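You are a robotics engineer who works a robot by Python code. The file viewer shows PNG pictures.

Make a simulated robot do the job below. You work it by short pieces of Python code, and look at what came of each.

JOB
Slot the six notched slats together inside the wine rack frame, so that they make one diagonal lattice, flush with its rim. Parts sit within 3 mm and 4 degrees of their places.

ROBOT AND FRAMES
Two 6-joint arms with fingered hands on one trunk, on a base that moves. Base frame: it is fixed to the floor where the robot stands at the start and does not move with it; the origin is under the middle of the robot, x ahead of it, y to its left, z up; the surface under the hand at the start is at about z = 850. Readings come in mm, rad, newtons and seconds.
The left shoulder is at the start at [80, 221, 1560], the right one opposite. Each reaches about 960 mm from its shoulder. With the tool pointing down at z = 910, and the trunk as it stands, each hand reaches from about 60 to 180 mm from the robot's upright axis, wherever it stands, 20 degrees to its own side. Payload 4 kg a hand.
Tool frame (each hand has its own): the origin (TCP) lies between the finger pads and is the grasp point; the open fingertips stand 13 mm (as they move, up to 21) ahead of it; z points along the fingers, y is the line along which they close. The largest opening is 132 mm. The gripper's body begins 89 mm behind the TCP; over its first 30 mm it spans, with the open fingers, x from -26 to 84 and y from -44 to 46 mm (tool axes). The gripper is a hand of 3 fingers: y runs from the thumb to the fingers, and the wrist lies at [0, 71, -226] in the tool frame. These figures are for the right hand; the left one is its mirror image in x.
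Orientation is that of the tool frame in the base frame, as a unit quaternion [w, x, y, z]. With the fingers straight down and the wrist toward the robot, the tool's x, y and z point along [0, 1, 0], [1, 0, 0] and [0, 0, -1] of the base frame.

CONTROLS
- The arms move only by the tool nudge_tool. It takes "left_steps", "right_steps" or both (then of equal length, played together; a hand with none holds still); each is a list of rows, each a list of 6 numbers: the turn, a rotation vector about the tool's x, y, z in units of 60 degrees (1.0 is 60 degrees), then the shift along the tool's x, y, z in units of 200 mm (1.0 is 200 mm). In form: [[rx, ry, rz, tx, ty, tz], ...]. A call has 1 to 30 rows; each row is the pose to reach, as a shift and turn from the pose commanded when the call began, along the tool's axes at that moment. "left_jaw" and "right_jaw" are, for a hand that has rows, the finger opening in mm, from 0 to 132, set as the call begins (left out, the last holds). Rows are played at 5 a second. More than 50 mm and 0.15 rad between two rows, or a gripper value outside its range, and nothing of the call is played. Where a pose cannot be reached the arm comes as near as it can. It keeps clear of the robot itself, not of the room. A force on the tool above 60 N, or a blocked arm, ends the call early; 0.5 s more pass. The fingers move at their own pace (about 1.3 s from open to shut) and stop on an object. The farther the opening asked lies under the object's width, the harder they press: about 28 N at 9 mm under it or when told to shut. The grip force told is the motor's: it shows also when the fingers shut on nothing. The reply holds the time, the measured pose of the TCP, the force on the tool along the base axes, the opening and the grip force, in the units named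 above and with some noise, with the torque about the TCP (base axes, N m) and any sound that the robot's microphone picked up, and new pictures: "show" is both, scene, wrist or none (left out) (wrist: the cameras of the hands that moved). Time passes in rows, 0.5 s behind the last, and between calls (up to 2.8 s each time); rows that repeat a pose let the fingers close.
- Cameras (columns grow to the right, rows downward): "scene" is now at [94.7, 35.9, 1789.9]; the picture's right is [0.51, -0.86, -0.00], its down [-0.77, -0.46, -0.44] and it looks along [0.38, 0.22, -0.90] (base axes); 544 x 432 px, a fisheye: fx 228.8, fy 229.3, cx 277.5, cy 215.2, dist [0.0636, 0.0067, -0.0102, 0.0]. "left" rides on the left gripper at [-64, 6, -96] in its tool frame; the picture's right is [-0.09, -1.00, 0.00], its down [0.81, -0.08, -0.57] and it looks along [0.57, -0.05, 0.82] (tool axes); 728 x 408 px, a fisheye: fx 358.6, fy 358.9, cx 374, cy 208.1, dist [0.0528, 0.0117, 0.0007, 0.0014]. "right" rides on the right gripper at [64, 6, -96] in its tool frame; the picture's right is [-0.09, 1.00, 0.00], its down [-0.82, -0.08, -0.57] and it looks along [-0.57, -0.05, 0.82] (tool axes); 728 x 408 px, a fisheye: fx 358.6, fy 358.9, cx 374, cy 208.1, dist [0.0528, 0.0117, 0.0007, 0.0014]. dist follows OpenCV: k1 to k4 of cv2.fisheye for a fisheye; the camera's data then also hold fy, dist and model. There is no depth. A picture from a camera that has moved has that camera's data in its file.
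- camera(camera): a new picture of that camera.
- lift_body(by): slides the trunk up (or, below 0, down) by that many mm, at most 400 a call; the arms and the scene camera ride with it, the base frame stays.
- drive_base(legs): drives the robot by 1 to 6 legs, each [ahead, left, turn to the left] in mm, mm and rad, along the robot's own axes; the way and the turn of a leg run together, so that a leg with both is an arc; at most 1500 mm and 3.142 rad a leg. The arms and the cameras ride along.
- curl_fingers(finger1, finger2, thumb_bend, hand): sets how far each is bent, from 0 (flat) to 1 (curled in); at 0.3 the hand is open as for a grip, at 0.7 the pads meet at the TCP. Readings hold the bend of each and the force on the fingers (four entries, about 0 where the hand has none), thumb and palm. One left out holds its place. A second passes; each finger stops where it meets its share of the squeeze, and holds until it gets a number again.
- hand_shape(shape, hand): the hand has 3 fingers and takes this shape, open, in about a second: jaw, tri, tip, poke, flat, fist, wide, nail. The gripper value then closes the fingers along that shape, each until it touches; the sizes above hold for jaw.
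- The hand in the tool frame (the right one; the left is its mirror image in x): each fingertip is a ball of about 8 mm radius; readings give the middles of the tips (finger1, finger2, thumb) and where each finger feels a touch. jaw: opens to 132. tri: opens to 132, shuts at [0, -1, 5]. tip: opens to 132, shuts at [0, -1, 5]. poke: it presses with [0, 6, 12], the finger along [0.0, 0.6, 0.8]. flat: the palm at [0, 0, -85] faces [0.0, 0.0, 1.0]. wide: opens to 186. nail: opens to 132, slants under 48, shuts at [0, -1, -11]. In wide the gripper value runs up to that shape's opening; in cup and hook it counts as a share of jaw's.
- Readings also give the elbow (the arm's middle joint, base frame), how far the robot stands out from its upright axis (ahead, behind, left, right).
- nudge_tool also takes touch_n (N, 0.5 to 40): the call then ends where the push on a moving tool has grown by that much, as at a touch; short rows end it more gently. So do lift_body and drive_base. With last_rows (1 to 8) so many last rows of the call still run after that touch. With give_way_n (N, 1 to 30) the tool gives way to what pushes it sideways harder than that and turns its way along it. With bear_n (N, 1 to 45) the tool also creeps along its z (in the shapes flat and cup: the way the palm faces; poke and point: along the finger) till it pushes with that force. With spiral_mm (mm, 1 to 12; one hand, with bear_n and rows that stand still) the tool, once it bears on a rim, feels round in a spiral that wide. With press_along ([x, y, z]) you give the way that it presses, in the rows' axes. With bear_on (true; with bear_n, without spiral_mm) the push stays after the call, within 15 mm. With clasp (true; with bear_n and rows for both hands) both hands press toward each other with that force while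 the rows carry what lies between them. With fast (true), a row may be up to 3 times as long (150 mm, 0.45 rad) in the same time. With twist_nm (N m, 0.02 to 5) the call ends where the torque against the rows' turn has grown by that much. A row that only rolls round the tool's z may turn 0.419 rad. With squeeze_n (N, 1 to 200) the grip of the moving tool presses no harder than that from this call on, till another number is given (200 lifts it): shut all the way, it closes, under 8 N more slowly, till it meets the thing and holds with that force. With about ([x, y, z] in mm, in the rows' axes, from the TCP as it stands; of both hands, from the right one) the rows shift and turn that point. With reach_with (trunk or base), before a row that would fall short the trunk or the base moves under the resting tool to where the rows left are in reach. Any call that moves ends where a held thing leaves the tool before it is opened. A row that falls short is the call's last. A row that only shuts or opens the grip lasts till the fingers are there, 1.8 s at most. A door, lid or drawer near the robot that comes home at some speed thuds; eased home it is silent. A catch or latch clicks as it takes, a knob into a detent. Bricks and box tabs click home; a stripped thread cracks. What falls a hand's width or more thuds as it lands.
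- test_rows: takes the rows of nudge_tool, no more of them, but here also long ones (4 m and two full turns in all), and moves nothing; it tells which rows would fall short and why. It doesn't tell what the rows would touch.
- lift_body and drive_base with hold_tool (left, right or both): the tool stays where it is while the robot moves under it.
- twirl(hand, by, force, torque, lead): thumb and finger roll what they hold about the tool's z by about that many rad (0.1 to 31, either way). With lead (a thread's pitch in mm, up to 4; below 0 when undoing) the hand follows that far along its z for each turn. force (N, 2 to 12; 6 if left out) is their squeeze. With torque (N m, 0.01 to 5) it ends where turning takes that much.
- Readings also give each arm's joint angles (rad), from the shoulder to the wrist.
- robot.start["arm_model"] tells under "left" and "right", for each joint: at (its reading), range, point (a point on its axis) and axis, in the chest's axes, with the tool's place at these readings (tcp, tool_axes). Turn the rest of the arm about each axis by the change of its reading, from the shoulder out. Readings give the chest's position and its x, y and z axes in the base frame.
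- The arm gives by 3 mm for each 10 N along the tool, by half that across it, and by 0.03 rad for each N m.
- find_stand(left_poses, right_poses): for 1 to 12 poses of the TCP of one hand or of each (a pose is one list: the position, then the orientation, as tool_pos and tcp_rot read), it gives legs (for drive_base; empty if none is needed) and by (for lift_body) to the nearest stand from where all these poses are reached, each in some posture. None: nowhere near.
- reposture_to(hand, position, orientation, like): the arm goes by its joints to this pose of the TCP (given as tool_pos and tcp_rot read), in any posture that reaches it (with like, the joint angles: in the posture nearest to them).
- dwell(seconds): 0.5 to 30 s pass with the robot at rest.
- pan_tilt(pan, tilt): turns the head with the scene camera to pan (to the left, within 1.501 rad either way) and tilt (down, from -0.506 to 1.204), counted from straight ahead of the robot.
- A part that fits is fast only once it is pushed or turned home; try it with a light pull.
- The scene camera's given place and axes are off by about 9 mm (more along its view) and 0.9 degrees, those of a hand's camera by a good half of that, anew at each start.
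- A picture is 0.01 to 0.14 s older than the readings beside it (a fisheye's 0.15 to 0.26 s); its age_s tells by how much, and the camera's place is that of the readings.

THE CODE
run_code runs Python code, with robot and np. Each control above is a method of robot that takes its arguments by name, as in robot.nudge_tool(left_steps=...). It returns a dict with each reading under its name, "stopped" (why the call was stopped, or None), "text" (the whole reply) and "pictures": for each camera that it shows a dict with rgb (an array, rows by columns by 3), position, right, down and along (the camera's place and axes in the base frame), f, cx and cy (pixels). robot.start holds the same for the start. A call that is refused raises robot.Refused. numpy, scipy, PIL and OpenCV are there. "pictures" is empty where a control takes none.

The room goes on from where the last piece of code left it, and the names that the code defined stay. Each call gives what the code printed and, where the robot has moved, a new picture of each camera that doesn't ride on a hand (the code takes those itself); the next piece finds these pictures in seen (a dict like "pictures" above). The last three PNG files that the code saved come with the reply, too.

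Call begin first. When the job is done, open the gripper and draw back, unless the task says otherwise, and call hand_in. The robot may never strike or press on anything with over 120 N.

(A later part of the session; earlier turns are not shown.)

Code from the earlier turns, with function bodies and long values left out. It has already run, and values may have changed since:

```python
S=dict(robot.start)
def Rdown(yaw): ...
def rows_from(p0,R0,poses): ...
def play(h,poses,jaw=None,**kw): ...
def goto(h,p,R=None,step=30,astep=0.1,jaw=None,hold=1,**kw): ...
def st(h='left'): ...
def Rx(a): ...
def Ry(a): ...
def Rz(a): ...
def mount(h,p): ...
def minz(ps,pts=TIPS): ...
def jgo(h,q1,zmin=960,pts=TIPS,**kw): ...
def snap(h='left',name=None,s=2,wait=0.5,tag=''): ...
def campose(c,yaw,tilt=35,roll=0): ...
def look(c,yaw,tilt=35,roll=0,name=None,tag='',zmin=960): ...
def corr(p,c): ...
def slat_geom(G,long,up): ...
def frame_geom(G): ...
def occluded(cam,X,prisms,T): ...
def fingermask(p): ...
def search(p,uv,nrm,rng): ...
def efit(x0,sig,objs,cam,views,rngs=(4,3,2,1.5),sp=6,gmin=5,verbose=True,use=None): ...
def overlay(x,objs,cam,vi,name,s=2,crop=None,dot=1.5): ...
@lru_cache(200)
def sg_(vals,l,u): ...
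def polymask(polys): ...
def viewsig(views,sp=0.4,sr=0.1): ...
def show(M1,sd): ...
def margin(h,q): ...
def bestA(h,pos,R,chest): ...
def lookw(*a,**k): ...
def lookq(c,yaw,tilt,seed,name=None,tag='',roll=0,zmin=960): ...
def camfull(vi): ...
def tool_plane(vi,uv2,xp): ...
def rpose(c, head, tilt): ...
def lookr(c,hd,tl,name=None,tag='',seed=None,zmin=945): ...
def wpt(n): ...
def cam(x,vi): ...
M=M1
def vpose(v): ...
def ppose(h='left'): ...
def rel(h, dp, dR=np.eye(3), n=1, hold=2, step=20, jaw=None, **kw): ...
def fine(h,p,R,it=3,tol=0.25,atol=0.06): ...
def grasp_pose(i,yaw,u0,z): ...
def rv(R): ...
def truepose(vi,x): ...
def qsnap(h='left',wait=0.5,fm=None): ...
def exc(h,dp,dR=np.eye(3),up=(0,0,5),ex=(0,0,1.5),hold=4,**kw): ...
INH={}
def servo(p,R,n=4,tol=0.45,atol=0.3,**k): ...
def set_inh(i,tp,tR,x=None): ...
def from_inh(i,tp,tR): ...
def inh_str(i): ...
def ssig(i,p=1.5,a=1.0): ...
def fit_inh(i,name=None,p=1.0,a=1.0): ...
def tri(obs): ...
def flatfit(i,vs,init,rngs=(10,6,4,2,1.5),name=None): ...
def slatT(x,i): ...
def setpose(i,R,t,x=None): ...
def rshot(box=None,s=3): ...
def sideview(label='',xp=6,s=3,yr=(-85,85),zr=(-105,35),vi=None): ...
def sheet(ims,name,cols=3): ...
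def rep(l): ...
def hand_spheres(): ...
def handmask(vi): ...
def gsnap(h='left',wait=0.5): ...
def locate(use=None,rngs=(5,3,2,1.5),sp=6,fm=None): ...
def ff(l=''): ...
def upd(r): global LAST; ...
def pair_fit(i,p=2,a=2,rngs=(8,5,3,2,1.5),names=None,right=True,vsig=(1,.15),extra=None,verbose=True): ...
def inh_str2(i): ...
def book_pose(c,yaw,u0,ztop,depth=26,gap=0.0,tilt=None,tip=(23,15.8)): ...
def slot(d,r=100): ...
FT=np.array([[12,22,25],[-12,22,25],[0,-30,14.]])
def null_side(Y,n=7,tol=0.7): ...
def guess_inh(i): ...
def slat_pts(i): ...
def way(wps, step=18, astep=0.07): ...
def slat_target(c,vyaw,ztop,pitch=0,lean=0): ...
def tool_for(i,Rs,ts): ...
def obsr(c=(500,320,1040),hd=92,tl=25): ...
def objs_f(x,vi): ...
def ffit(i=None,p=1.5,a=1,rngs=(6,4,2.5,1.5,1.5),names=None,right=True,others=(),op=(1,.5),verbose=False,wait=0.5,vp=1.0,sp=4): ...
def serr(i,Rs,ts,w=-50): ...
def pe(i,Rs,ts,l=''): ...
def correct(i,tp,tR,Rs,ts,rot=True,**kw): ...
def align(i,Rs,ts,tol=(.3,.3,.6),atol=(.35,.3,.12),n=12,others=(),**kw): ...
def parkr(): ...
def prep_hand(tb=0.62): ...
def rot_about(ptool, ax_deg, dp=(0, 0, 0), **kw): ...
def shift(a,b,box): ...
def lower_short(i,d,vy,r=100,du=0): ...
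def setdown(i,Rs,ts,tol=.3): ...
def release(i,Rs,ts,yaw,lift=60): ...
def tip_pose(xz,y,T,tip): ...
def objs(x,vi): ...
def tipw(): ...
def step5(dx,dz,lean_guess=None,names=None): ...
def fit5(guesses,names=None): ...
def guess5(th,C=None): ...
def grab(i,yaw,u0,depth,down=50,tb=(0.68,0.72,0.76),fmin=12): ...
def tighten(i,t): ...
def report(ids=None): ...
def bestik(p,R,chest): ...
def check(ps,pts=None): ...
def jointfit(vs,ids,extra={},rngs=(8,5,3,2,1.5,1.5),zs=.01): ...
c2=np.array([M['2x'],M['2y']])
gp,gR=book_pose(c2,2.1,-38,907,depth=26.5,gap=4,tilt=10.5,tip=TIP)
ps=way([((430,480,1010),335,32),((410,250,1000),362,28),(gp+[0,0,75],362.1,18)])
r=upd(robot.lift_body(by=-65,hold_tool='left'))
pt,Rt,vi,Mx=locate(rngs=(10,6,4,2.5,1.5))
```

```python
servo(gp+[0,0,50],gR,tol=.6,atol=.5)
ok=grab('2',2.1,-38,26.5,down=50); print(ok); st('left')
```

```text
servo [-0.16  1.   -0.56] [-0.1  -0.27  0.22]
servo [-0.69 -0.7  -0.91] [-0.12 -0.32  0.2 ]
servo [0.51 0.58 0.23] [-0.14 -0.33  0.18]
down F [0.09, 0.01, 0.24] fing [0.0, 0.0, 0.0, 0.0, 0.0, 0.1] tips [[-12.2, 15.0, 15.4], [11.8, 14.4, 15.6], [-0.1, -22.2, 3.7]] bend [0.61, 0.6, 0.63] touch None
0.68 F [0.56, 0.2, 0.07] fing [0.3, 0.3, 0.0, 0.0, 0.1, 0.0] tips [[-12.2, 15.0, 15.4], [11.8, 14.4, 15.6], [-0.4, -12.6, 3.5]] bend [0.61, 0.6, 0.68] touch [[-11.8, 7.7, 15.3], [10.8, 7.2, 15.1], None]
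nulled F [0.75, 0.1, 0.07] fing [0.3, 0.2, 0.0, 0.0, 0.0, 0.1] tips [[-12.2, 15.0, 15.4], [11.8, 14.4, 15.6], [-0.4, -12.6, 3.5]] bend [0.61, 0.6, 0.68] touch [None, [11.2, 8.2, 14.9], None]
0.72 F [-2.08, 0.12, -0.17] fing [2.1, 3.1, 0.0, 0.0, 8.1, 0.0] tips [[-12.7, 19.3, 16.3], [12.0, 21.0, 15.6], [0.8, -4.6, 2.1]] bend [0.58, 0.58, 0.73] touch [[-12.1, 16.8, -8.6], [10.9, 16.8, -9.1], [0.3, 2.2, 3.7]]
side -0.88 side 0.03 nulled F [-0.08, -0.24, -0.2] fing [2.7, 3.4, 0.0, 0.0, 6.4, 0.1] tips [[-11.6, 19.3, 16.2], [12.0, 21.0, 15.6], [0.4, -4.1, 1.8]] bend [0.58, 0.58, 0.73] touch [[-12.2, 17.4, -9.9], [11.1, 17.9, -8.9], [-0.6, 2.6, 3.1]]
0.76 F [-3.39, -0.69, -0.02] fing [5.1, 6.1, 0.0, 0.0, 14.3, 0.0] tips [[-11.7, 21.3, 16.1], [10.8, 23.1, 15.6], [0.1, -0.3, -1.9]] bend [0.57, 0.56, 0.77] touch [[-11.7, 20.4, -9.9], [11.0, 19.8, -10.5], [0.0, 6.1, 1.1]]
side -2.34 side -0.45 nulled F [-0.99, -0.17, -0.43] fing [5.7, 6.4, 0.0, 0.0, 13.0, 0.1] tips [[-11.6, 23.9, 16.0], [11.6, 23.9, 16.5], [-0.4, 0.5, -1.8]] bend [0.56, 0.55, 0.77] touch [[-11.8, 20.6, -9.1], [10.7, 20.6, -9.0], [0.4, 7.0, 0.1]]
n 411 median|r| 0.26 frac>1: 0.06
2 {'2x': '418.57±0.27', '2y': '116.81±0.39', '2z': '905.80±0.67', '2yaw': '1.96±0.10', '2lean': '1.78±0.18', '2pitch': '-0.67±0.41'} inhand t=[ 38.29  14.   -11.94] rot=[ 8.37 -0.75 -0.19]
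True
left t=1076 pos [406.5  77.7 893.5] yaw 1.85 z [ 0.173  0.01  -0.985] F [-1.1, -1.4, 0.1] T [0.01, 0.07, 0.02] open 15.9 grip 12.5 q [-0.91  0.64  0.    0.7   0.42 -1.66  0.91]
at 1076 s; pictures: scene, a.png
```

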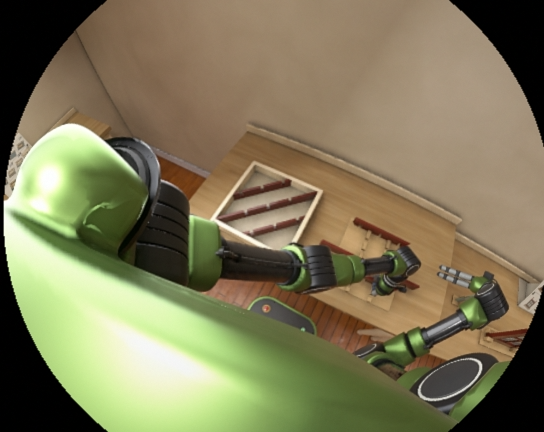

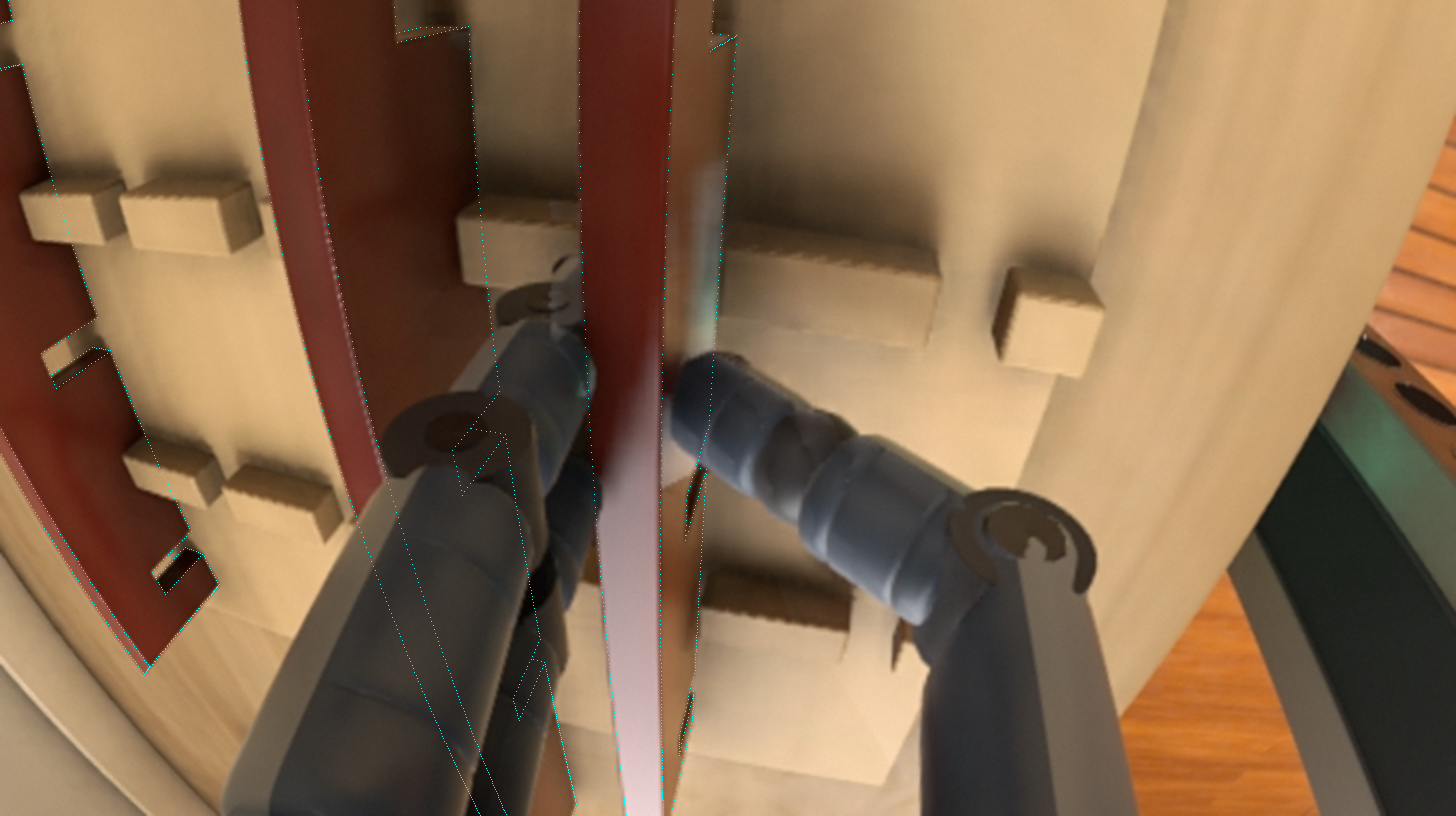

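```python
Y=Rdown(2.1)[:,1]
tighten('2',0.795); null_side(Y)
tp,tR,vs=pair_fit('2',right=False,p=2,a=2,rngs=(8,5,3,2,1.5))
if abs(M['2lean'])>0.7:
    Rs,ts=slat_target((M['2x'],M['2y']),M['2yaw'],907)
    R,t=slatT(M,'2'); c=t+R@[0,0,-42]; dR=R@Rx(-M['2lean'])@R.T
    rel('left',c+dR@(tp-c)-tp,dR,n=2,hold=3); ff('lean out'); null_side(Y)
    tp,tR,vs=pair_fit('2',right=False,p=2,a=2,rngs=(8,5,3,2,1.5))
r=rel('left',[0,0,8],step=2,touch_n=4); print(r['stopped']); ff('lift8')
tp,tR,vs=pair_fit('2',right=False,p=2,a=2,rngs=(8,5,3,2,1.5),names=['a.png'])
```

```text
0.795 F [-1.89, -0.03, -0.27] fing [6.4, 7.6, 0.1, 0.0, 15.7, 0.0] tips [[-11.2, 25.5, 16.8], [12.5, 25.4, 15.7], [-0.1, 1.1, -2.5]] bend [0.55, 0.55, 0.78] touch [[-12.3, 22.0, -10.0], [11.3, 21.7, -9.8], [0.2, 7.5, -0.7]]
n 409 median|r| 0.26 frac>1: 0.04
2 {'2x': '419.26±0.27', '2y': '116.97±0.35', '2z': '905.77±0.63', '2yaw': '1.98±0.09', '2lean': '1.00±0.18', '2pitch': '-0.67±0.33'} inhand t=[ 38.22  14.99 -12.  ] rot=[ 9.06 -0.74 -0.2 ]
side -1.01 side -0.07 nulled F [-0.44, 0.19, -0.29] fing [6.8, 7.8, 0.1, 0.0, 14.9, 0.0] tips [[-11.7, 25.9, 15.5], [11.5, 26.3, 17.0], [-0.1, 3.2, -1.8]] bend [0.55, 0.54, 0.78] touch [[-12.1, 22.0, -8.6], [11.3, 22.0, -8.8], [-0.3, 8.2, -1.1]]
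n 382 median|r| 0.24 frac>1: 0.06
2 {'2x': '417.52±0.29', '2y': '116.52±0.38', '2z': '906.06±0.66', '2yaw': '2.07±0.10', '2lean': '2.90±0.17', '2pitch': '-0.76±0.37'} inhand t=[ 38.3   15.5  -11.75] rot=[ 7.26 -0.79 -0.31]
lean out F [-0.18, -0.02, -0.3] fing [6.9, 7.9, 0.1, 0.0, 14.7, 0.1] tips [[-11.7, 25.9, 15.5], [11.5, 26.3, 17.0], [-0.1, 3.2, -1.8]] bend [0.55, 0.54, 0.78] touch [[-11.7, 22.1, -9.2], [11.3, 22.2, -9.5], [0.3, 8.8, -2.0]]
nulled F [-0.04, -0.14, -0.04] fing [6.9, 7.8, 0.0, 0.0, 14.6, 0.1] tips [[-11.7, 25.9, 15.5], [11.5, 26.3, 17.0], [-0.1, 3.2, -1.8]] bend [0.55, 0.54, 0.78] touch [[-11.7, 22.0, -8.5], [10.7, 22.2, -9.1], [0.4, 8.3, -1.3]]
n 386 median|r| 0.24 frac>1: 0.08
2 {'2x': '418.97±0.26', '2y': '116.46±0.39', '2z': '906.37±0.64', '2yaw': '2.14±0.09', '2lean': '0.69±0.17', '2pitch': '-0.86±0.35'} inhand t=[ 37.91  15.43 -12.34] rot=[ 6.67 -0.9  -0.36]
None
lift8 F [-0.09, 0.21, -0.72] fing [6.8, 7.8, 0.0, 0.0, 15.1, 0.1] tips [[-11.7, 25.9, 15.5], [11.5, 26.3, 17.0], [-0.1, 3.2, -1.8]] bend [0.54, 0.54, 0.79] touch [[-12.5, 23.0, -8.4], [10.9, 22.0, -9.2], [-0.2, 9.3, -2.0]]
n 403 median|r| 0.24 frac>1: 0.06
2 {'2x': '419.77±0.24', '2y': '116.87±0.43', '2z': '913.06±0.65', '2yaw': '1.97±0.09', '2lean': '0.48±0.17', '2pitch': '-1.97±0.35'} inhand t=[ 38.56  15.73 -11.38] rot=[ 6.89 -1.92 -0.25]
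at 1089 s; pictures: scene, a.png
```

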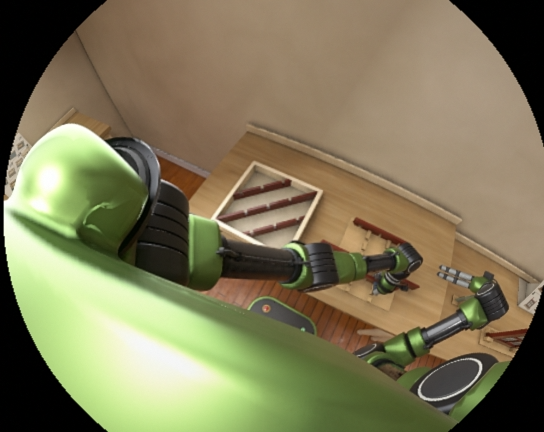

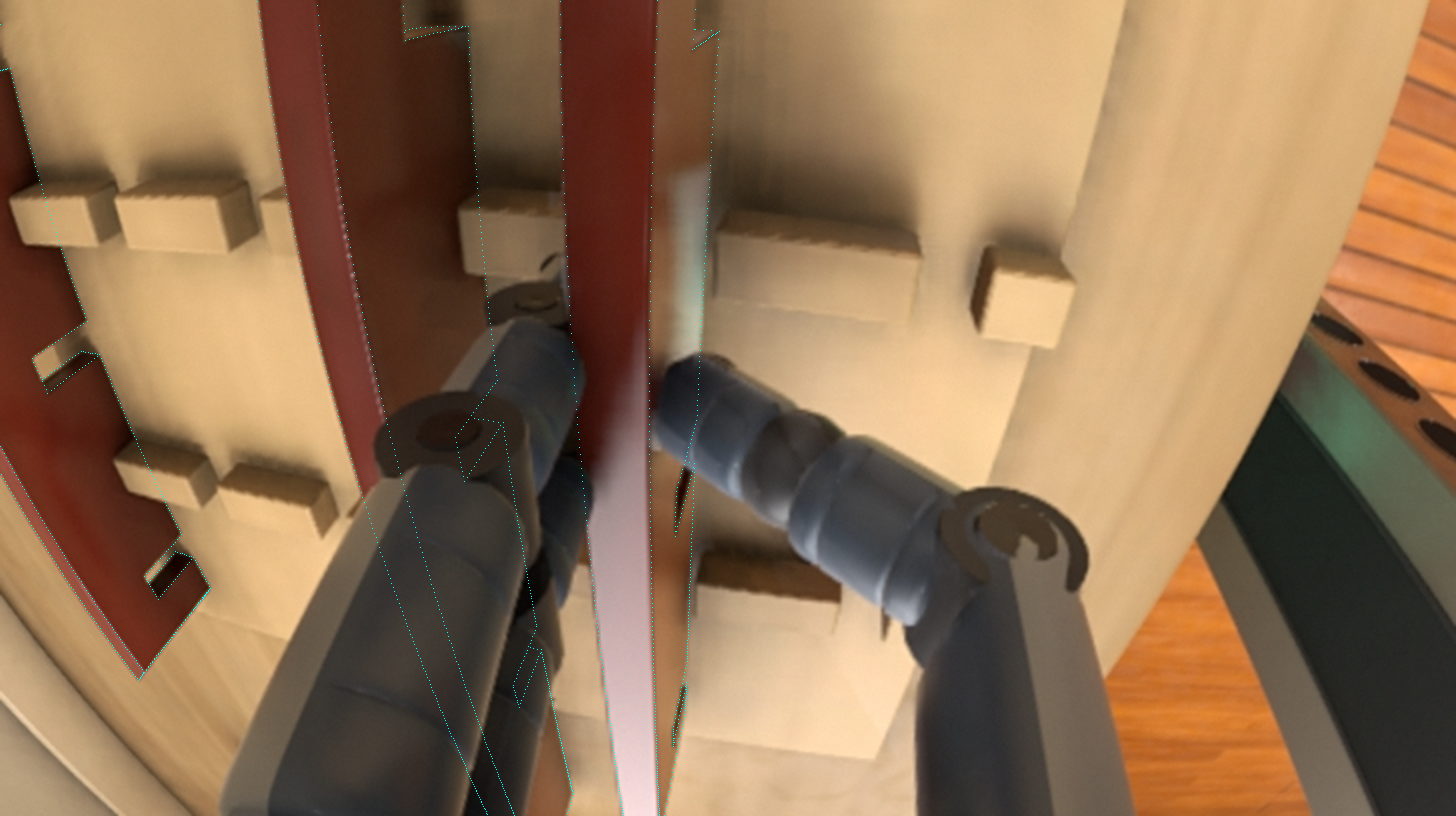

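```python
tighten('2',0.825); null_side(Y)
r=rel('left',[0,0,12],step=3,touch_n=4); print(r['stopped']); ff('lift20')
tp,tR,vs=pair_fit('2',right=False,p=2,a=2,rngs=(8,5,3,2,1.5))
upd(robot.dwell(seconds=4))
tp,tR,vs=pair_fit('2',right=False,p=2,a=2,rngs=(8,5,3,2,1.5),names=['a.png'])
```

```text
0.825 F [-0.5, 0.36, -0.73] fing [6.5, 7.0, 0.1, 0.0, 14.3, 0.0] tips [[-11.3, 26.0, 17.3], [11.2, 27.3, 17.0], [-0.3, 3.3, -2.7]] bend [0.54, 0.54, 0.8] touch [[-11.9, 22.1, -9.4], [10.5, 22.1, -8.8], [-0.4, 9.6, -2.0]]
n 394 median|r| 0.23 frac>1: 0.08
2 {'2x': '419.33±0.26', '2y': '116.55±0.50', '2z': '912.07±0.71', '2yaw': '2.00±0.10', '2lean': '1.15±0.18', '2pitch': '-2.99±0.39'} inhand t=[ 38.17  15.25 -10.46] rot=[ 6.21 -2.94 -0.31]
nulled F [-0.79, 0.43, -0.67] fing [6.5, 6.9, 0.0, 0.1, 14.3, 0.1] tips [[-11.3, 26.0, 17.3], [11.2, 27.3, 17.0], [-0.3, 3.3, -2.7]] bend [0.54, 0.54, 0.8] touch [[-12.0, 21.3, -9.4], [11.2, 21.9, -8.6], [0.0, 9.0, -2.2]]
None
lift20 F [-0.08, 0.2, -0.88] fing [6.5, 7.2, 0.0, 0.0, 13.7, 0.1] tips [[-12.3, 27.7, 16.9], [11.2, 27.3, 17.0], [-0.3, 3.3, -2.7]] bend [0.54, 0.54, 0.81] touch [[-12.7, 21.6, -9.5], [10.9, 21.8, -8.2], [0.2, 8.7, -3.3]]
n 419 median|r| 0.26 frac>1: 0.07
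2 {'2x': '418.74±0.25', '2y': '117.28±0.41', '2z': '924.63±0.70', '2yaw': '1.92±0.09', '2lean': '2.14±0.17', '2pitch': '-4.14±0.36'} inhand t=[ 39.05  15.19 -10.17] rot=[ 5.23 -4.1  -0.25]
n 421 median|r| 0.25 frac>1: 0.06
2 {'2x': '418.76±0.25', '2y': '117.43±0.41', '2z': '924.47±0.71', '2yaw': '1.91±0.09', '2lean': '2.14±0.17', '2pitch': '-4.14±0.37'} inhand t=[ 39.15  15.19 -10.03] rot=[ 5.23 -4.09 -0.25]
at 1099 s; pictures: scene, a.png
```

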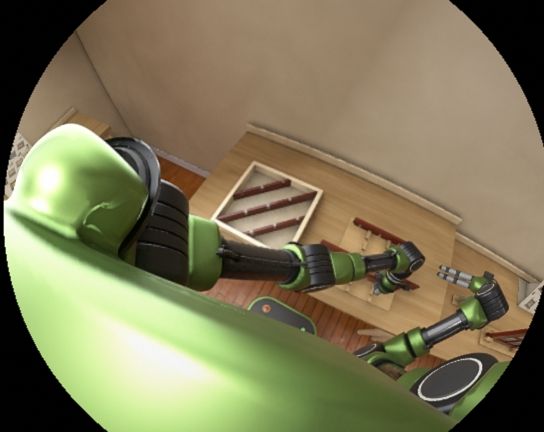

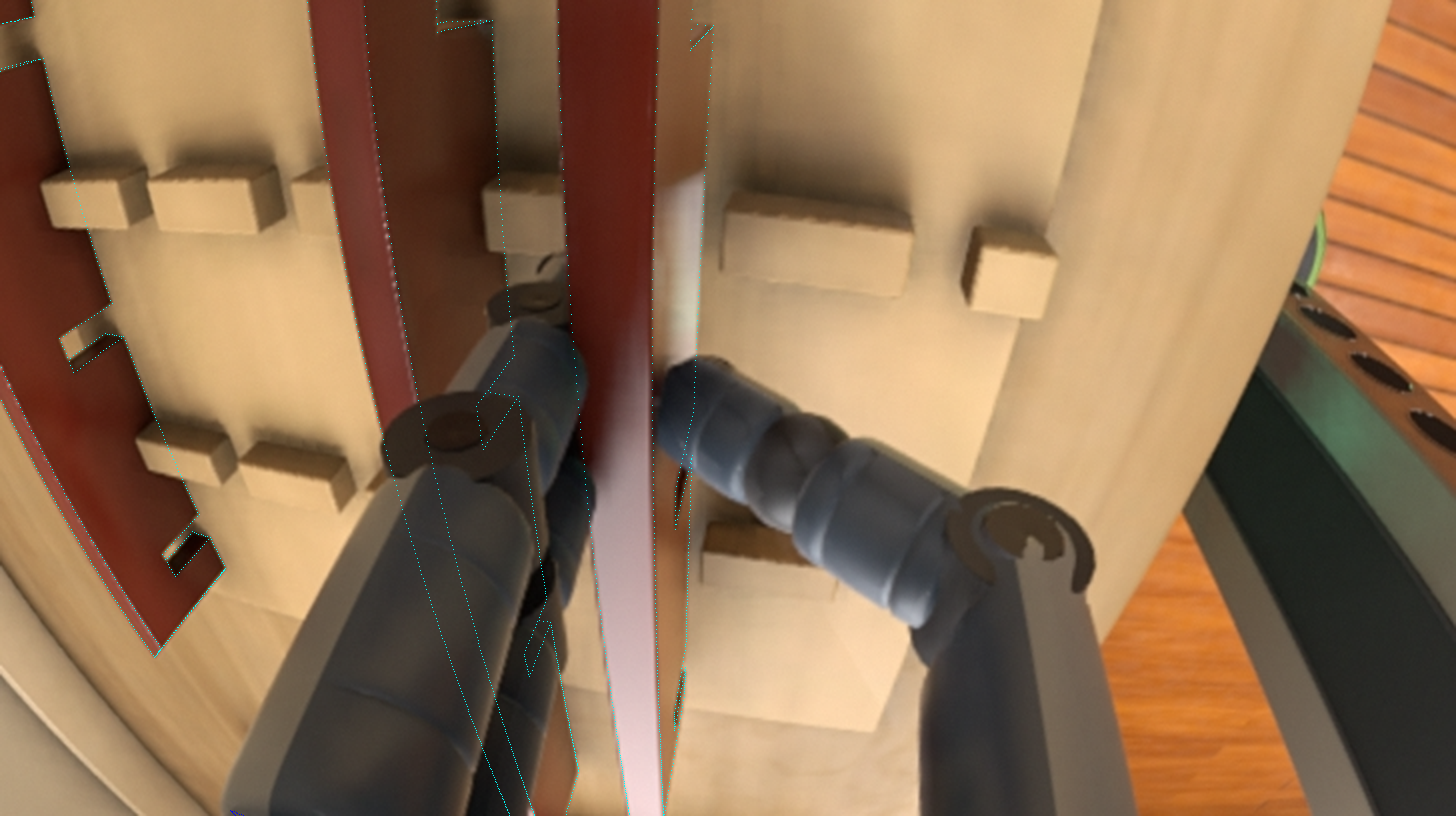

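```python
def halign(i,Rs,ts,n=4,tol=(1.5,.4,.8),atol=(.6,.6,.3),**kw):
    for k in range(n+1):
        tp,tR,vs=pair_fit(i,right=False,p=2,a=2,rngs=(8,5,3,2,1.5),verbose=False); d,a=pe(i,Rs,ts,'hal')
        okr=(np.abs(a)<atol).all(); okp=(np.abs(d)<tol).all()
        if (okr and okp) or k==n: break
        r=correct(i,tp,tR,Rs,ts,rot=not okr,step=5,**kw)
        if r['stopped']: break
    return okr and okp
c2n=c2+Rdown(2.1)[:2,0]*30
halign('2',*slat_target(c2n,2.1,925),touch_n=3); ff()
r=rel('left',[0,0,-10],step=2,touch_n=2); print(r['stopped']); ff()
tp,tR,vs=pair_fit('2',right=False,p=2,a=2,rngs=(8,5,3,2,1.5),names=['a.png']); pe('2',*slat_target(c2n,2.1,907))
```

```text
hal 2 du 32.70 dv 2.00 dz 0.34 | lean 2.15 pitch -4.18 yaw -0.26
hal 2 du 0.97 dv 0.14 dz 1.03 | lean 0.10 pitch 0.13 yaw -0.02
hal 2 du 0.31 dv 0.31 dz -0.30 | lean 0.13 pitch 0.11 yaw -0.04
 F [0.39, 0.2, -0.9] fing [6.6, 7.2, 0.1, 0.0, 13.6, 0.1] tips [[-12.3, 27.7, 16.9], [11.2, 27.3, 17.0], [-0.3, 3.3, -2.7]] bend [0.54, 0.54, 0.81] touch [[-11.8, 22.1, -10.2], [11.0, 22.0, -8.1], [-0.1, 9.2, -2.4]]
None
 F [0.22, -0.31, -0.91] fing [6.5, 7.2, 0.0, 0.0, 13.7, 0.0] tips [[-12.3, 27.7, 16.9], [11.2, 27.3, 17.0], [-0.3, 3.3, -2.7]] bend [0.54, 0.54, 0.81] touch [[-11.8, 21.7, -10.1], [11.1, 21.7, -8.9], [-0.3, 9.0, -3.2]]
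n 322 median|r| 0.27 frac>1: 0.09
2 {'2x': '418.06±0.23', '2y': '146.91±0.46', '2z': '913.41±0.71', '2yaw': '2.09±0.10', '2lean': '0.12±0.17', '2pitch': '0.13±0.38'} inhand t=[ 38.13  15.23 -10.48] rot=[ 5.19 -3.9  -0.23]
 2 du -0.60 dv 0.63 dz 7.06 | lean 0.12 pitch 0.13 yaw -0.01
at 1107 s; pictures: scene, a.png
```

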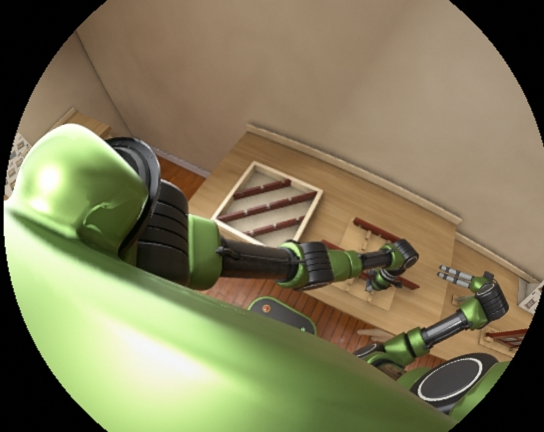

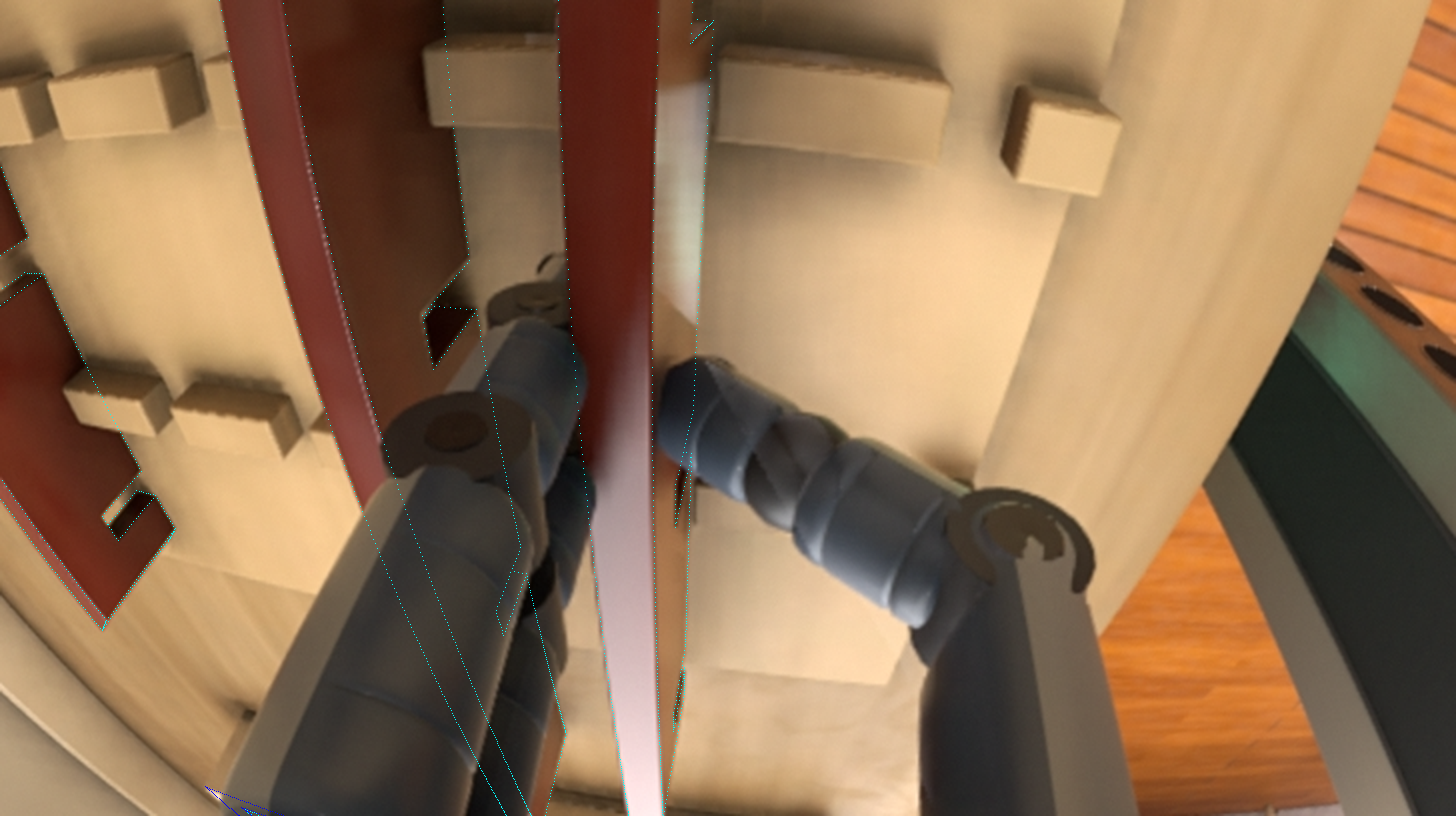

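```python
r=rel('left',[0,0,-8],step=1.5,touch_n=2); print(r['stopped']); ff()
upd(robot.curl_fingers(thumb_bend=0.76,hand='left')); ff('r1')
INH.pop('2')
rel('left',Y*2.5,step=1.5)
upd(robot.curl_fingers(thumb_bend=0.62,hand='left')); rel('left',Y*3,step=1.5); ff('r2')
r=rel('left',[0,0,55],step=8,touch_n=3); print(r['stopped'])
M['2z']=906; M['2pitch']=0
tp,tR,vs=pair_fit('2',right=False,p=2,a=1,rngs=(8,5,3,2,1.5),names=['a.png'])
prep_hand(0.62)
```

```text
None
 F [0.22, -0.18, -0.95] fing [6.6, 7.2, 0.1, 0.0, 14.0, 0.1] tips [[-12.3, 27.7, 16.9], [11.2, 27.3, 17.0], [-0.3, 3.3, -2.7]] bend [0.54, 0.54, 0.81] touch [[-11.9, 21.9, -9.8], [10.5, 22.0, -9.2], [0.1, 8.8, -3.2]]
r1 F [-0.44, -0.02, 0.04] fing [0.3, 2.5, 0.1, 0.1, 3.6, 0.1] tips [[-12.3, 27.7, 16.9], [11.6, 26.8, 16.2], [0.0, 0.6, -0.6]] bend [0.54, 0.53, 0.75] touch [None, [11.8, 20.1, -7.7], [0.0, 7.3, -0.4]]
r2 F [0.03, -0.1, 0.03] fing [0.1, 0.1, 0.0, 0.0, 0.1, 0.0] tips [[-12.3, 27.7, 16.9], [12.3, 27.6, 17.0], [0.1, -21.9, 4.0]] bend [0.54, 0.54, 0.62] touch None
None
n 394 median|r| 0.26 frac>1: 0.05
2 {'2x': '418.31±0.21', '2y': '146.61±1.10', '2z': '905.94±1.16', '2yaw': '2.14±0.09', '2lean': '0.36±0.19', '2pitch': '-0.24±0.49'} 
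[[-11.7, 25.3, 16.7], [12.3, 22.6, 16.2], [-0.1, 20.7, 2.2]] [[-11.6, 14.9, 16.7], [12.0, 11.3, 14.3], [-0.5, -21.6, 3.3]]
[[-11.1, 25.2, 16.8], [12.1, 23.4, 16.1], [-0.2, 22.0, 1.8]] [[-11.9, 11.2, 15.1], [12.1, 16.4, 14.7], [-0.4, -22.1, 4.2]]
[[-11.6, 22.3, 15.9], [11.7, 25.0, 15.7], [0.4, 21.0, 1.8]] [[-11.4, 4.9, 14.1], [12.2, 15.7, 15.2], [-0.1, -21.8, 4.5]]
[[-12.3, 24.6, 15.5], [11.9, 25.8, 16.7], [-0.6, 21.8, 1.4]] [[-11.9, 10.4, 14.1], [11.6, 5.9, 14.6], [-0.5, -21.4, 3.9]]
[[-12.0, 25.7, 16.6], [11.4, 25.8, 16.3], [0.3, 24.3, 1.1]] [[-11.7, 14.7, 15.0], [11.6, 16.4, 15.3], [0.1, -21.5, 3.6]]
[[-12.3, 21.5, 15.4], [11.8, 24.2, 16.6], [0.7, 20.3, 2.8]] [[-12.1, 14.5, 15.6], [12.0, 10.0, 14.6], [-0.5, -21.4, 3.3]]
at 1150 s; pictures: scene, a.png
```

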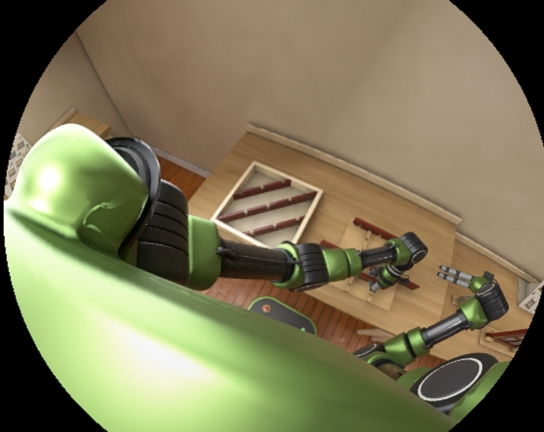

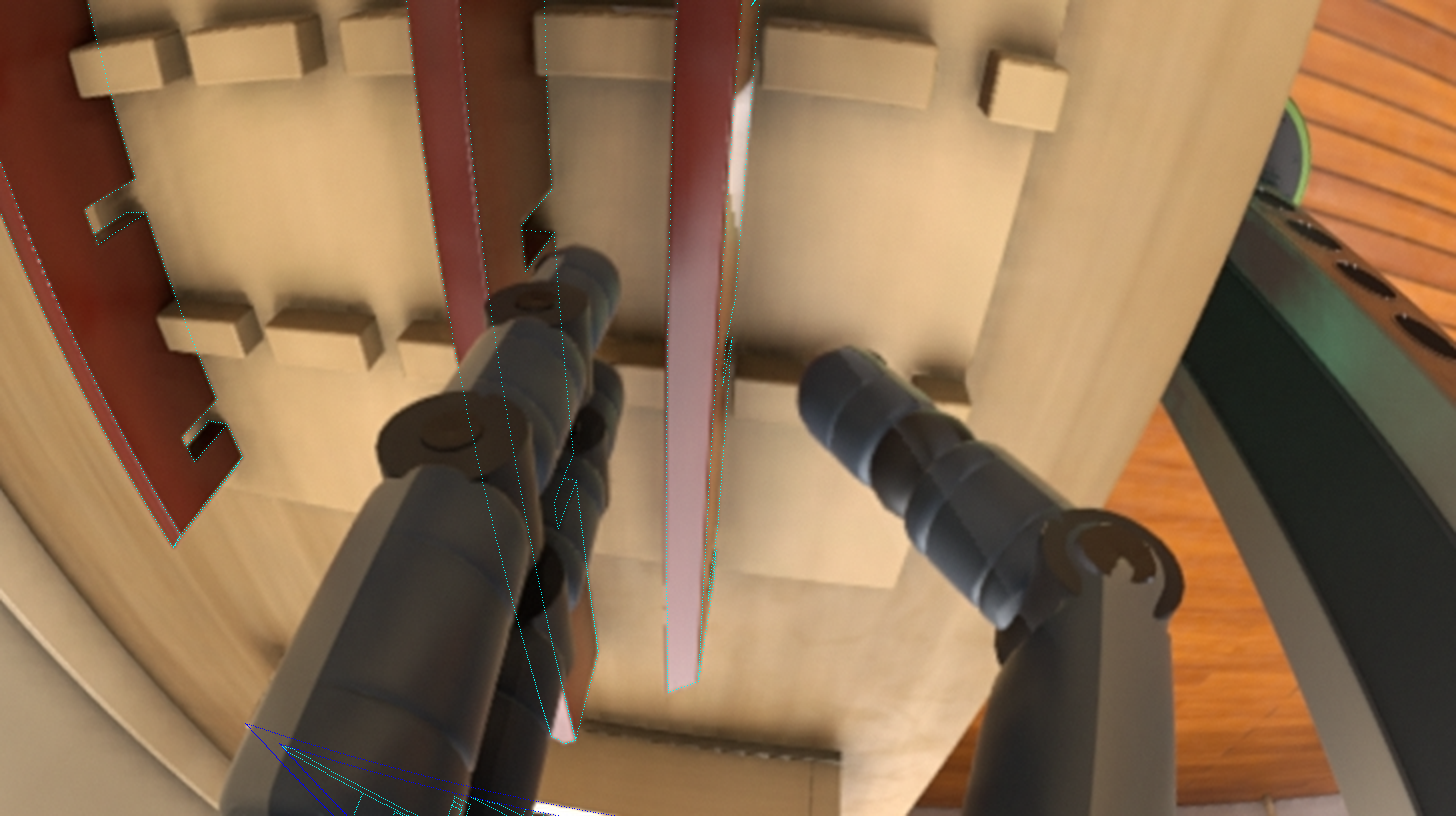

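```python
def prep(tb=0.62):
    for k in range(4):
        prep_hand(tb); f=np.array(S['left_fingertips'])
        if abs(f[0,1]-f[1,1])<1.0 and abs(f[0,1]-13.7)<2.5: break
    f=np.array(S['left_fingertips']); return (f[:2,1].mean(),f[:2,2].mean())
TIP=prep(); print(TIP)
M['2z']=906; M['2pitch']=0
c2=np.array([M['2x'],M['2y']])
gp,gR=book_pose(c2,2.1,-34,907,depth=33,gap=4,tilt=10.5,tip=TIP); print(gp)
goto('left',gp+[0,0,55],gR,step=10,hold=2); servo(gp+[0,0,55],gR,tol=.6,atol=.5)
```

```text
[[-12.3, 25.5, 15.9], [11.7, 25.2, 16.0], [0.5, 21.9, 1.7]] [[-12.1, 14.0, 14.7], [12.2, 12.5, 15.8], [-0.2, -22.1, 3.7]]
[[-12.3, 23.8, 16.3], [12.2, 26.3, 16.9], [-0.9, 22.8, 0.3]] [[-11.4, 11.1, 13.6], [11.8, 15.1, 14.4], [0.4, -22.7, 3.4]]
[[-11.8, 23.2, 15.9], [10.9, 24.1, 16.2], [0.2, 22.2, 2.1]] [[-11.9, 9.5, 13.7], [11.6, 11.4, 15.2], [-0.2, -21.3, 3.9]]
[[-11.7, 23.7, 16.2], [12.0, 22.7, 16.1], [0.2, 21.4, 2.3]] [[-12.2, 14.5, 15.0], [12.0, 13.8, 15.0], [0.0, -21.9, 4.4]]
(np.float64(14.15), np.float64(15.0))
[420.909 112.68  886.17 ]
servo [-0.63 -0.81 -0.59] [-0.16 -0.07 -0.08]
servo [0.71 0.04 0.12] [-0.24 -0.1  -0.1 ]
servo [ 0.17  0.15 -0.1 ] [-0.23 -0.1  -0.09]
at 1173 s; pictures: scene
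```

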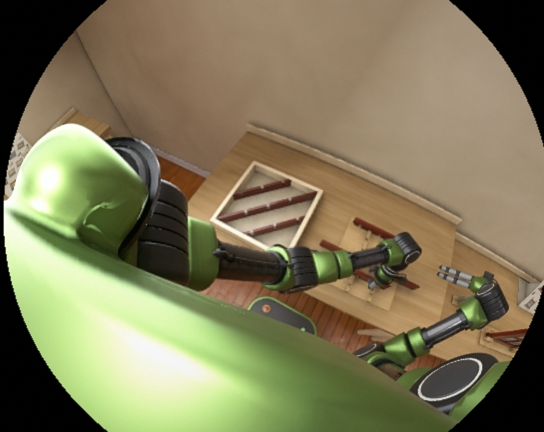

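```python
ok=grab('2',2.1,-34,33,down=55); print(ok); st('left')
```

```text
down F [0.12, 0.1, 0.11] fing [0.0, 0.0, 0.0, 0.0, 0.0, 0.1] tips [[-12.2, 14.5, 15.0], [12.0, 13.8, 15.0], [0.0, -21.9, 4.4]] bend [0.62, 0.61, 0.62] touch None
0.68 F [0.57, 0.01, -0.06] fing [0.3, 0.3, 0.0, 0.0, 0.1, 0.0] tips [[-12.2, 14.5, 15.0], [12.0, 13.8, 15.0], [-0.4, -12.8, 4.9]] bend [0.61, 0.61, 0.69] touch [[-10.7, 7.1, 14.1], [12.1, 6.7, 12.7], None]
nulled F [0.51, 0.1, 0.1] fing [0.3, 0.3, 0.0, 0.0, 0.1, 0.0] tips [[-12.2, 14.5, 15.0], [12.0, 13.8, 15.0], [0.1, -12.8, 3.7]] bend [0.61, 0.61, 0.67] touch [[-11.3, 6.1, 13.4], [12.3, 6.5, 12.8], None]
0.72 F [-4.82, -0.53, -0.02] fing [2.8, 3.8, 0.1, 0.1, 11.5, 0.1] tips [[-11.5, 17.7, 15.6], [11.9, 17.7, 16.0], [0.6, -5.2, 2.9]] bend [0.59, 0.59, 0.72] touch [[-11.3, 16.3, -12.6], [11.6, 16.4, -13.6], [0.6, 0.8, 4.3]]
side -1.8 side -0.93 side -0.69 nulled F [-0.47, 0.13, 0.06] fing [3.6, 4.6, 0.0, 0.1, 8.6, 0.0] tips [[-11.4, 20.0, 15.8], [12.4, 20.7, 15.8], [0.1, -2.9, 2.2]] bend [0.58, 0.58, 0.74] touch [[-12.0, 12.7, 14.4], [11.4, 17.6, -14.0], [-0.1, 3.4, 3.0]]
0.76 F [-2.89, -0.38, -0.19] fing [5.1, 6.3, 0.0, 0.0, 14.4, 0.0] tips [[-12.0, 20.9, 16.2], [12.6, 22.0, 16.1], [0.6, -1.5, -0.3]] bend [0.57, 0.57, 0.76] touch [[-12.2, 19.2, -14.3], [11.5, 20.0, -15.6], [0.0, 5.4, 1.7]]
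side -1.78 side -0.08 nulled F [-0.42, -0.18, 0.14] fing [5.5, 6.7, 0.1, 0.0, 12.8, 0.1] tips [[-12.3, 22.7, 16.3], [12.2, 22.8, 16.4], [0.0, 0.7, -1.6]] bend [0.56, 0.56, 0.76] touch [[-12.3, 20.6, -12.3], [11.3, 20.1, -15.2], [0.0, 5.4, -0.6]]
n 325 median|r| 0.24 frac>1: 0.05
2 {'2x': '417.00±0.28', '2y': '147.25±0.39', '2z': '903.84±0.72', '2yaw': '2.18±0.11', '2lean': '2.80±0.18', '2pitch': '-0.33±0.37'} inhand t=[ 34.67  14.48 -16.46] rot=[ 7.6  -0.61 -0.03]
True
left t=1193 pos [406.6 111.9 886. ] yaw 2.18 z [ 0.177  0.009 -0.984] F [-0.5, 0.3, -0.6] T [-0.01, 0.02, 0.0] open 15.3 grip 12.4 q [-0.87  0.52  0.    0.88  0.4  -1.73  0.91]
at 1193 s; pictures: scene, a.png
```

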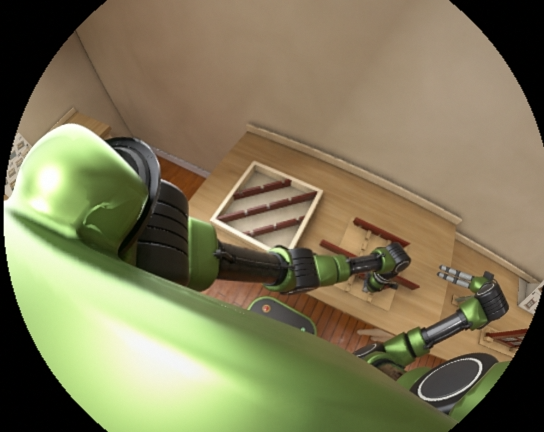

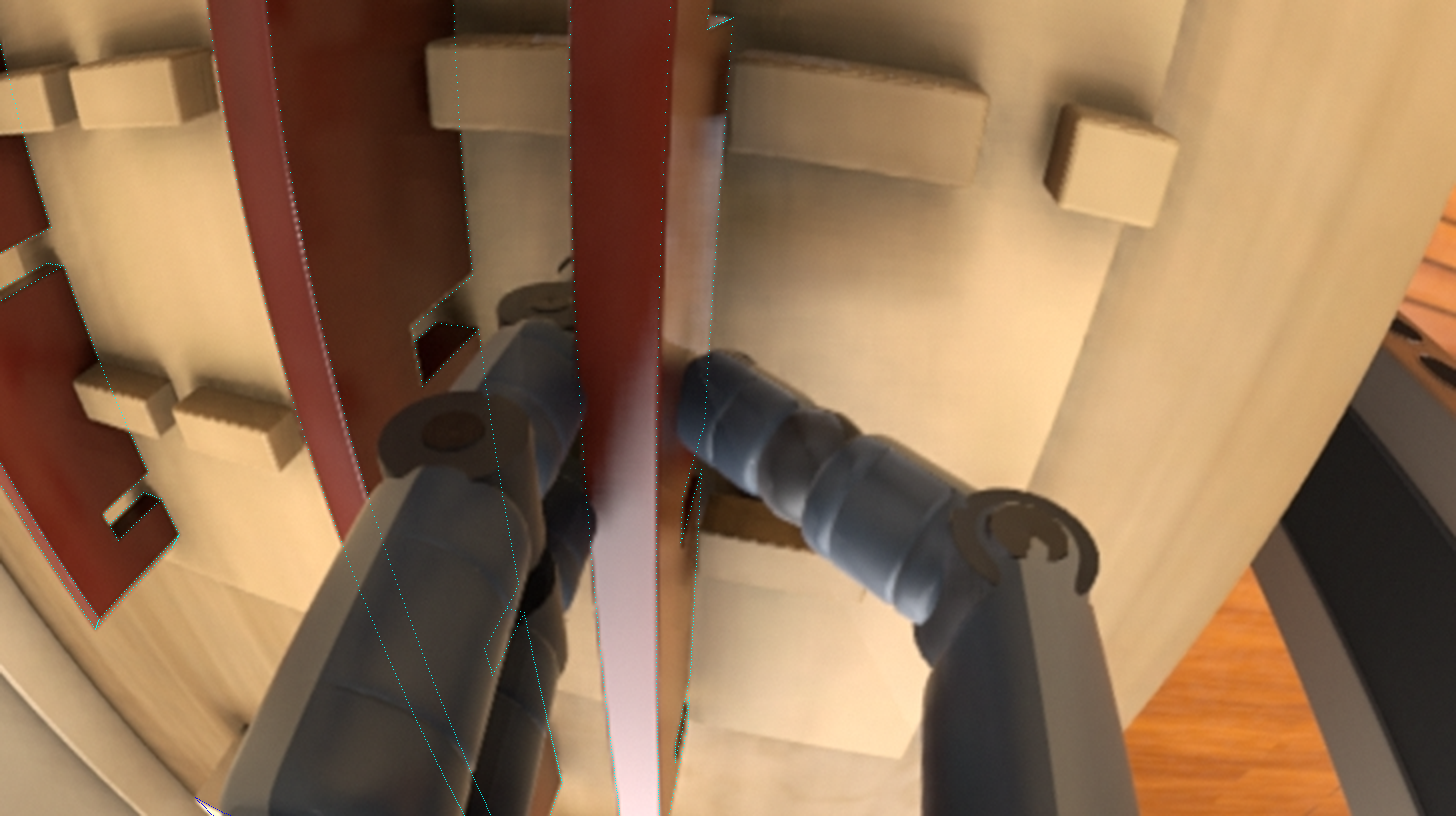

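```python
def unlean(i,Y):
    tp,tR,vs=pair_fit(i,right=False,p=2,a=2,rngs=(8,5,3,2,1.5),verbose=False)
    if abs(M[i+'lean'])>0.7:
        R,t=slatT(M,i); c=t+R@[0,0,-42]; dR=R@Rx(-M[i+'lean'])@R.T
        rel('left',c+dR@(tp-c)-tp,dR,n=2,hold=3); ff('lean out'); null_side(Y)
    pair_fit(i,right=False,p=2,a=2,rngs=(8,5,3,2,1.5))
unlean('2',Y)
tighten('2',0.80); null_side(Y); upd(robot.dwell(seconds=2)); ff()
if S['left_finger forces'][4]<17:
    tighten('2',round(S['left_bend'][2]+0.035,3)); null_side(Y); upd(robot.dwell(seconds=2)); ff()
unlean('2',Y)
```

```text
lean out F [-0.86, 0.22, -0.46] fing [5.5, 6.7, 0.0, 0.1, 13.1, 0.0] tips [[-12.3, 22.7, 16.3], [12.2, 22.8, 16.4], [0.0, 0.7, -1.6]] bend [0.56, 0.56, 0.77] touch [[-11.7, 20.0, -12.6], [11.9, 20.1, -15.8], [-0.1, 6.5, 0.3]]
side -0.08 nulled F [-0.25, 0.07, -0.17] fing [5.7, 6.8, 0.0, 0.1, 12.6, 0.0] tips [[-12.3, 22.7, 16.3], [11.9, 23.4, 16.1], [0.0, 0.7, -1.6]] bend [0.56, 0.56, 0.77] touch [[-11.6, 17.3, 14.0], [11.4, 19.6, -15.3], [0.7, 7.1, 0.2]]
n 315 median|r| 0.24 frac>1: 0.03
2 {'2x': '418.79±0.25', '2y': '146.52±0.37', '2z': '903.72±0.70', '2yaw': '2.14±0.11', '2lean': '0.50±0.17', '2pitch': '-0.85±0.37'} inhand t=[ 34.84  14.67 -15.83] rot=[ 7.14 -1.02 -0.06]
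0.8 F [-3.77, -0.56, -0.57] fing [8.0, 9.8, 0.0, 0.0, 21.4, 0.0] tips [[-11.8, 24.6, 16.0], [11.8, 25.9, 15.9], [0.2, 2.7, -2.9]] bend [0.55, 0.54, 0.81] touch [[-12.5, 23.1, -14.3], [11.6, 22.3, -17.2], [0.1, 7.9, -2.3]]
n 313 median|r| 0.22 frac>1: 0.04
2 {'2x': '419.51±0.26', '2y': '147.03±0.36', '2z': '904.58±0.66', '2yaw': '2.03±0.11', '2lean': '-0.27±0.19', '2pitch': '-1.25±0.35'} inhand t=[ 35.    16.95 -16.99] rot=[ 7.66 -1.47 -0.07]
side -2.39 side -0.34 nulled F [-0.13, 0.06, 0.01] fing [8.9, 10.3, 0.1, 0.0, 19.6, 0.0] tips [[-11.7, 27.5, 15.8], [12.7, 28.2, 17.3], [0.1, 5.2, -4.6]] bend [0.54, 0.53, 0.82] touch [[-11.9, 24.3, -14.3], [12.0, 23.7, -17.3], [-0.6, 11.2, -4.1]]
 F [0.1, -0.21, 0.15] fing [8.8, 10.4, 0.1, 0.0, 19.5, 0.0] tips [[-11.7, 27.5, 15.8], [12.7, 28.2, 17.3], [0.1, 5.2, -4.6]] bend [0.54, 0.53, 0.82] touch [[-12.6, 24.0, -13.7], [10.8, 24.3, -17.3], [-0.5, 10.8, -3.8]]
lean out F [-1.57, 0.12, -0.18] fing [8.4, 10.5, 0.0, 0.0, 20.6, 0.0] tips [[-11.7, 27.5, 15.8], [12.7, 28.2, 17.3], [0.1, 5.2, -4.6]] bend [0.54, 0.53, 0.82] touch [[-11.5, 24.3, -14.0], [11.7, 23.4, -16.8], [0.3, 10.4, -4.1]]
side -0.11 nulled F [0.02, 0.01, -0.16] fing [8.8, 10.5, 0.0, 0.0, 19.4, 0.0] tips [[-12.4, 27.5, 16.1], [12.7, 28.2, 17.3], [0.1, 5.2, -4.6]] bend [0.54, 0.53, 0.82] touch [[-11.3, 23.9, -13.9], [11.3, 23.5, -17.0], [0.0, 11.2, -3.9]]
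n 280 median|r| 0.23 frac>1: 0.03
2 {'2x': '418.86±0.26', '2y': '146.67±0.39', '2z': '904.41±0.70', '2yaw': '2.25±0.11', '2lean': '0.30±0.19', '2pitch': '-1.36±0.36'} inhand t=[ 34.98  18.17 -16.01] rot=[ 5.23 -1.31 -0.22]
at 1213 s; pictures: scene, a.png
```

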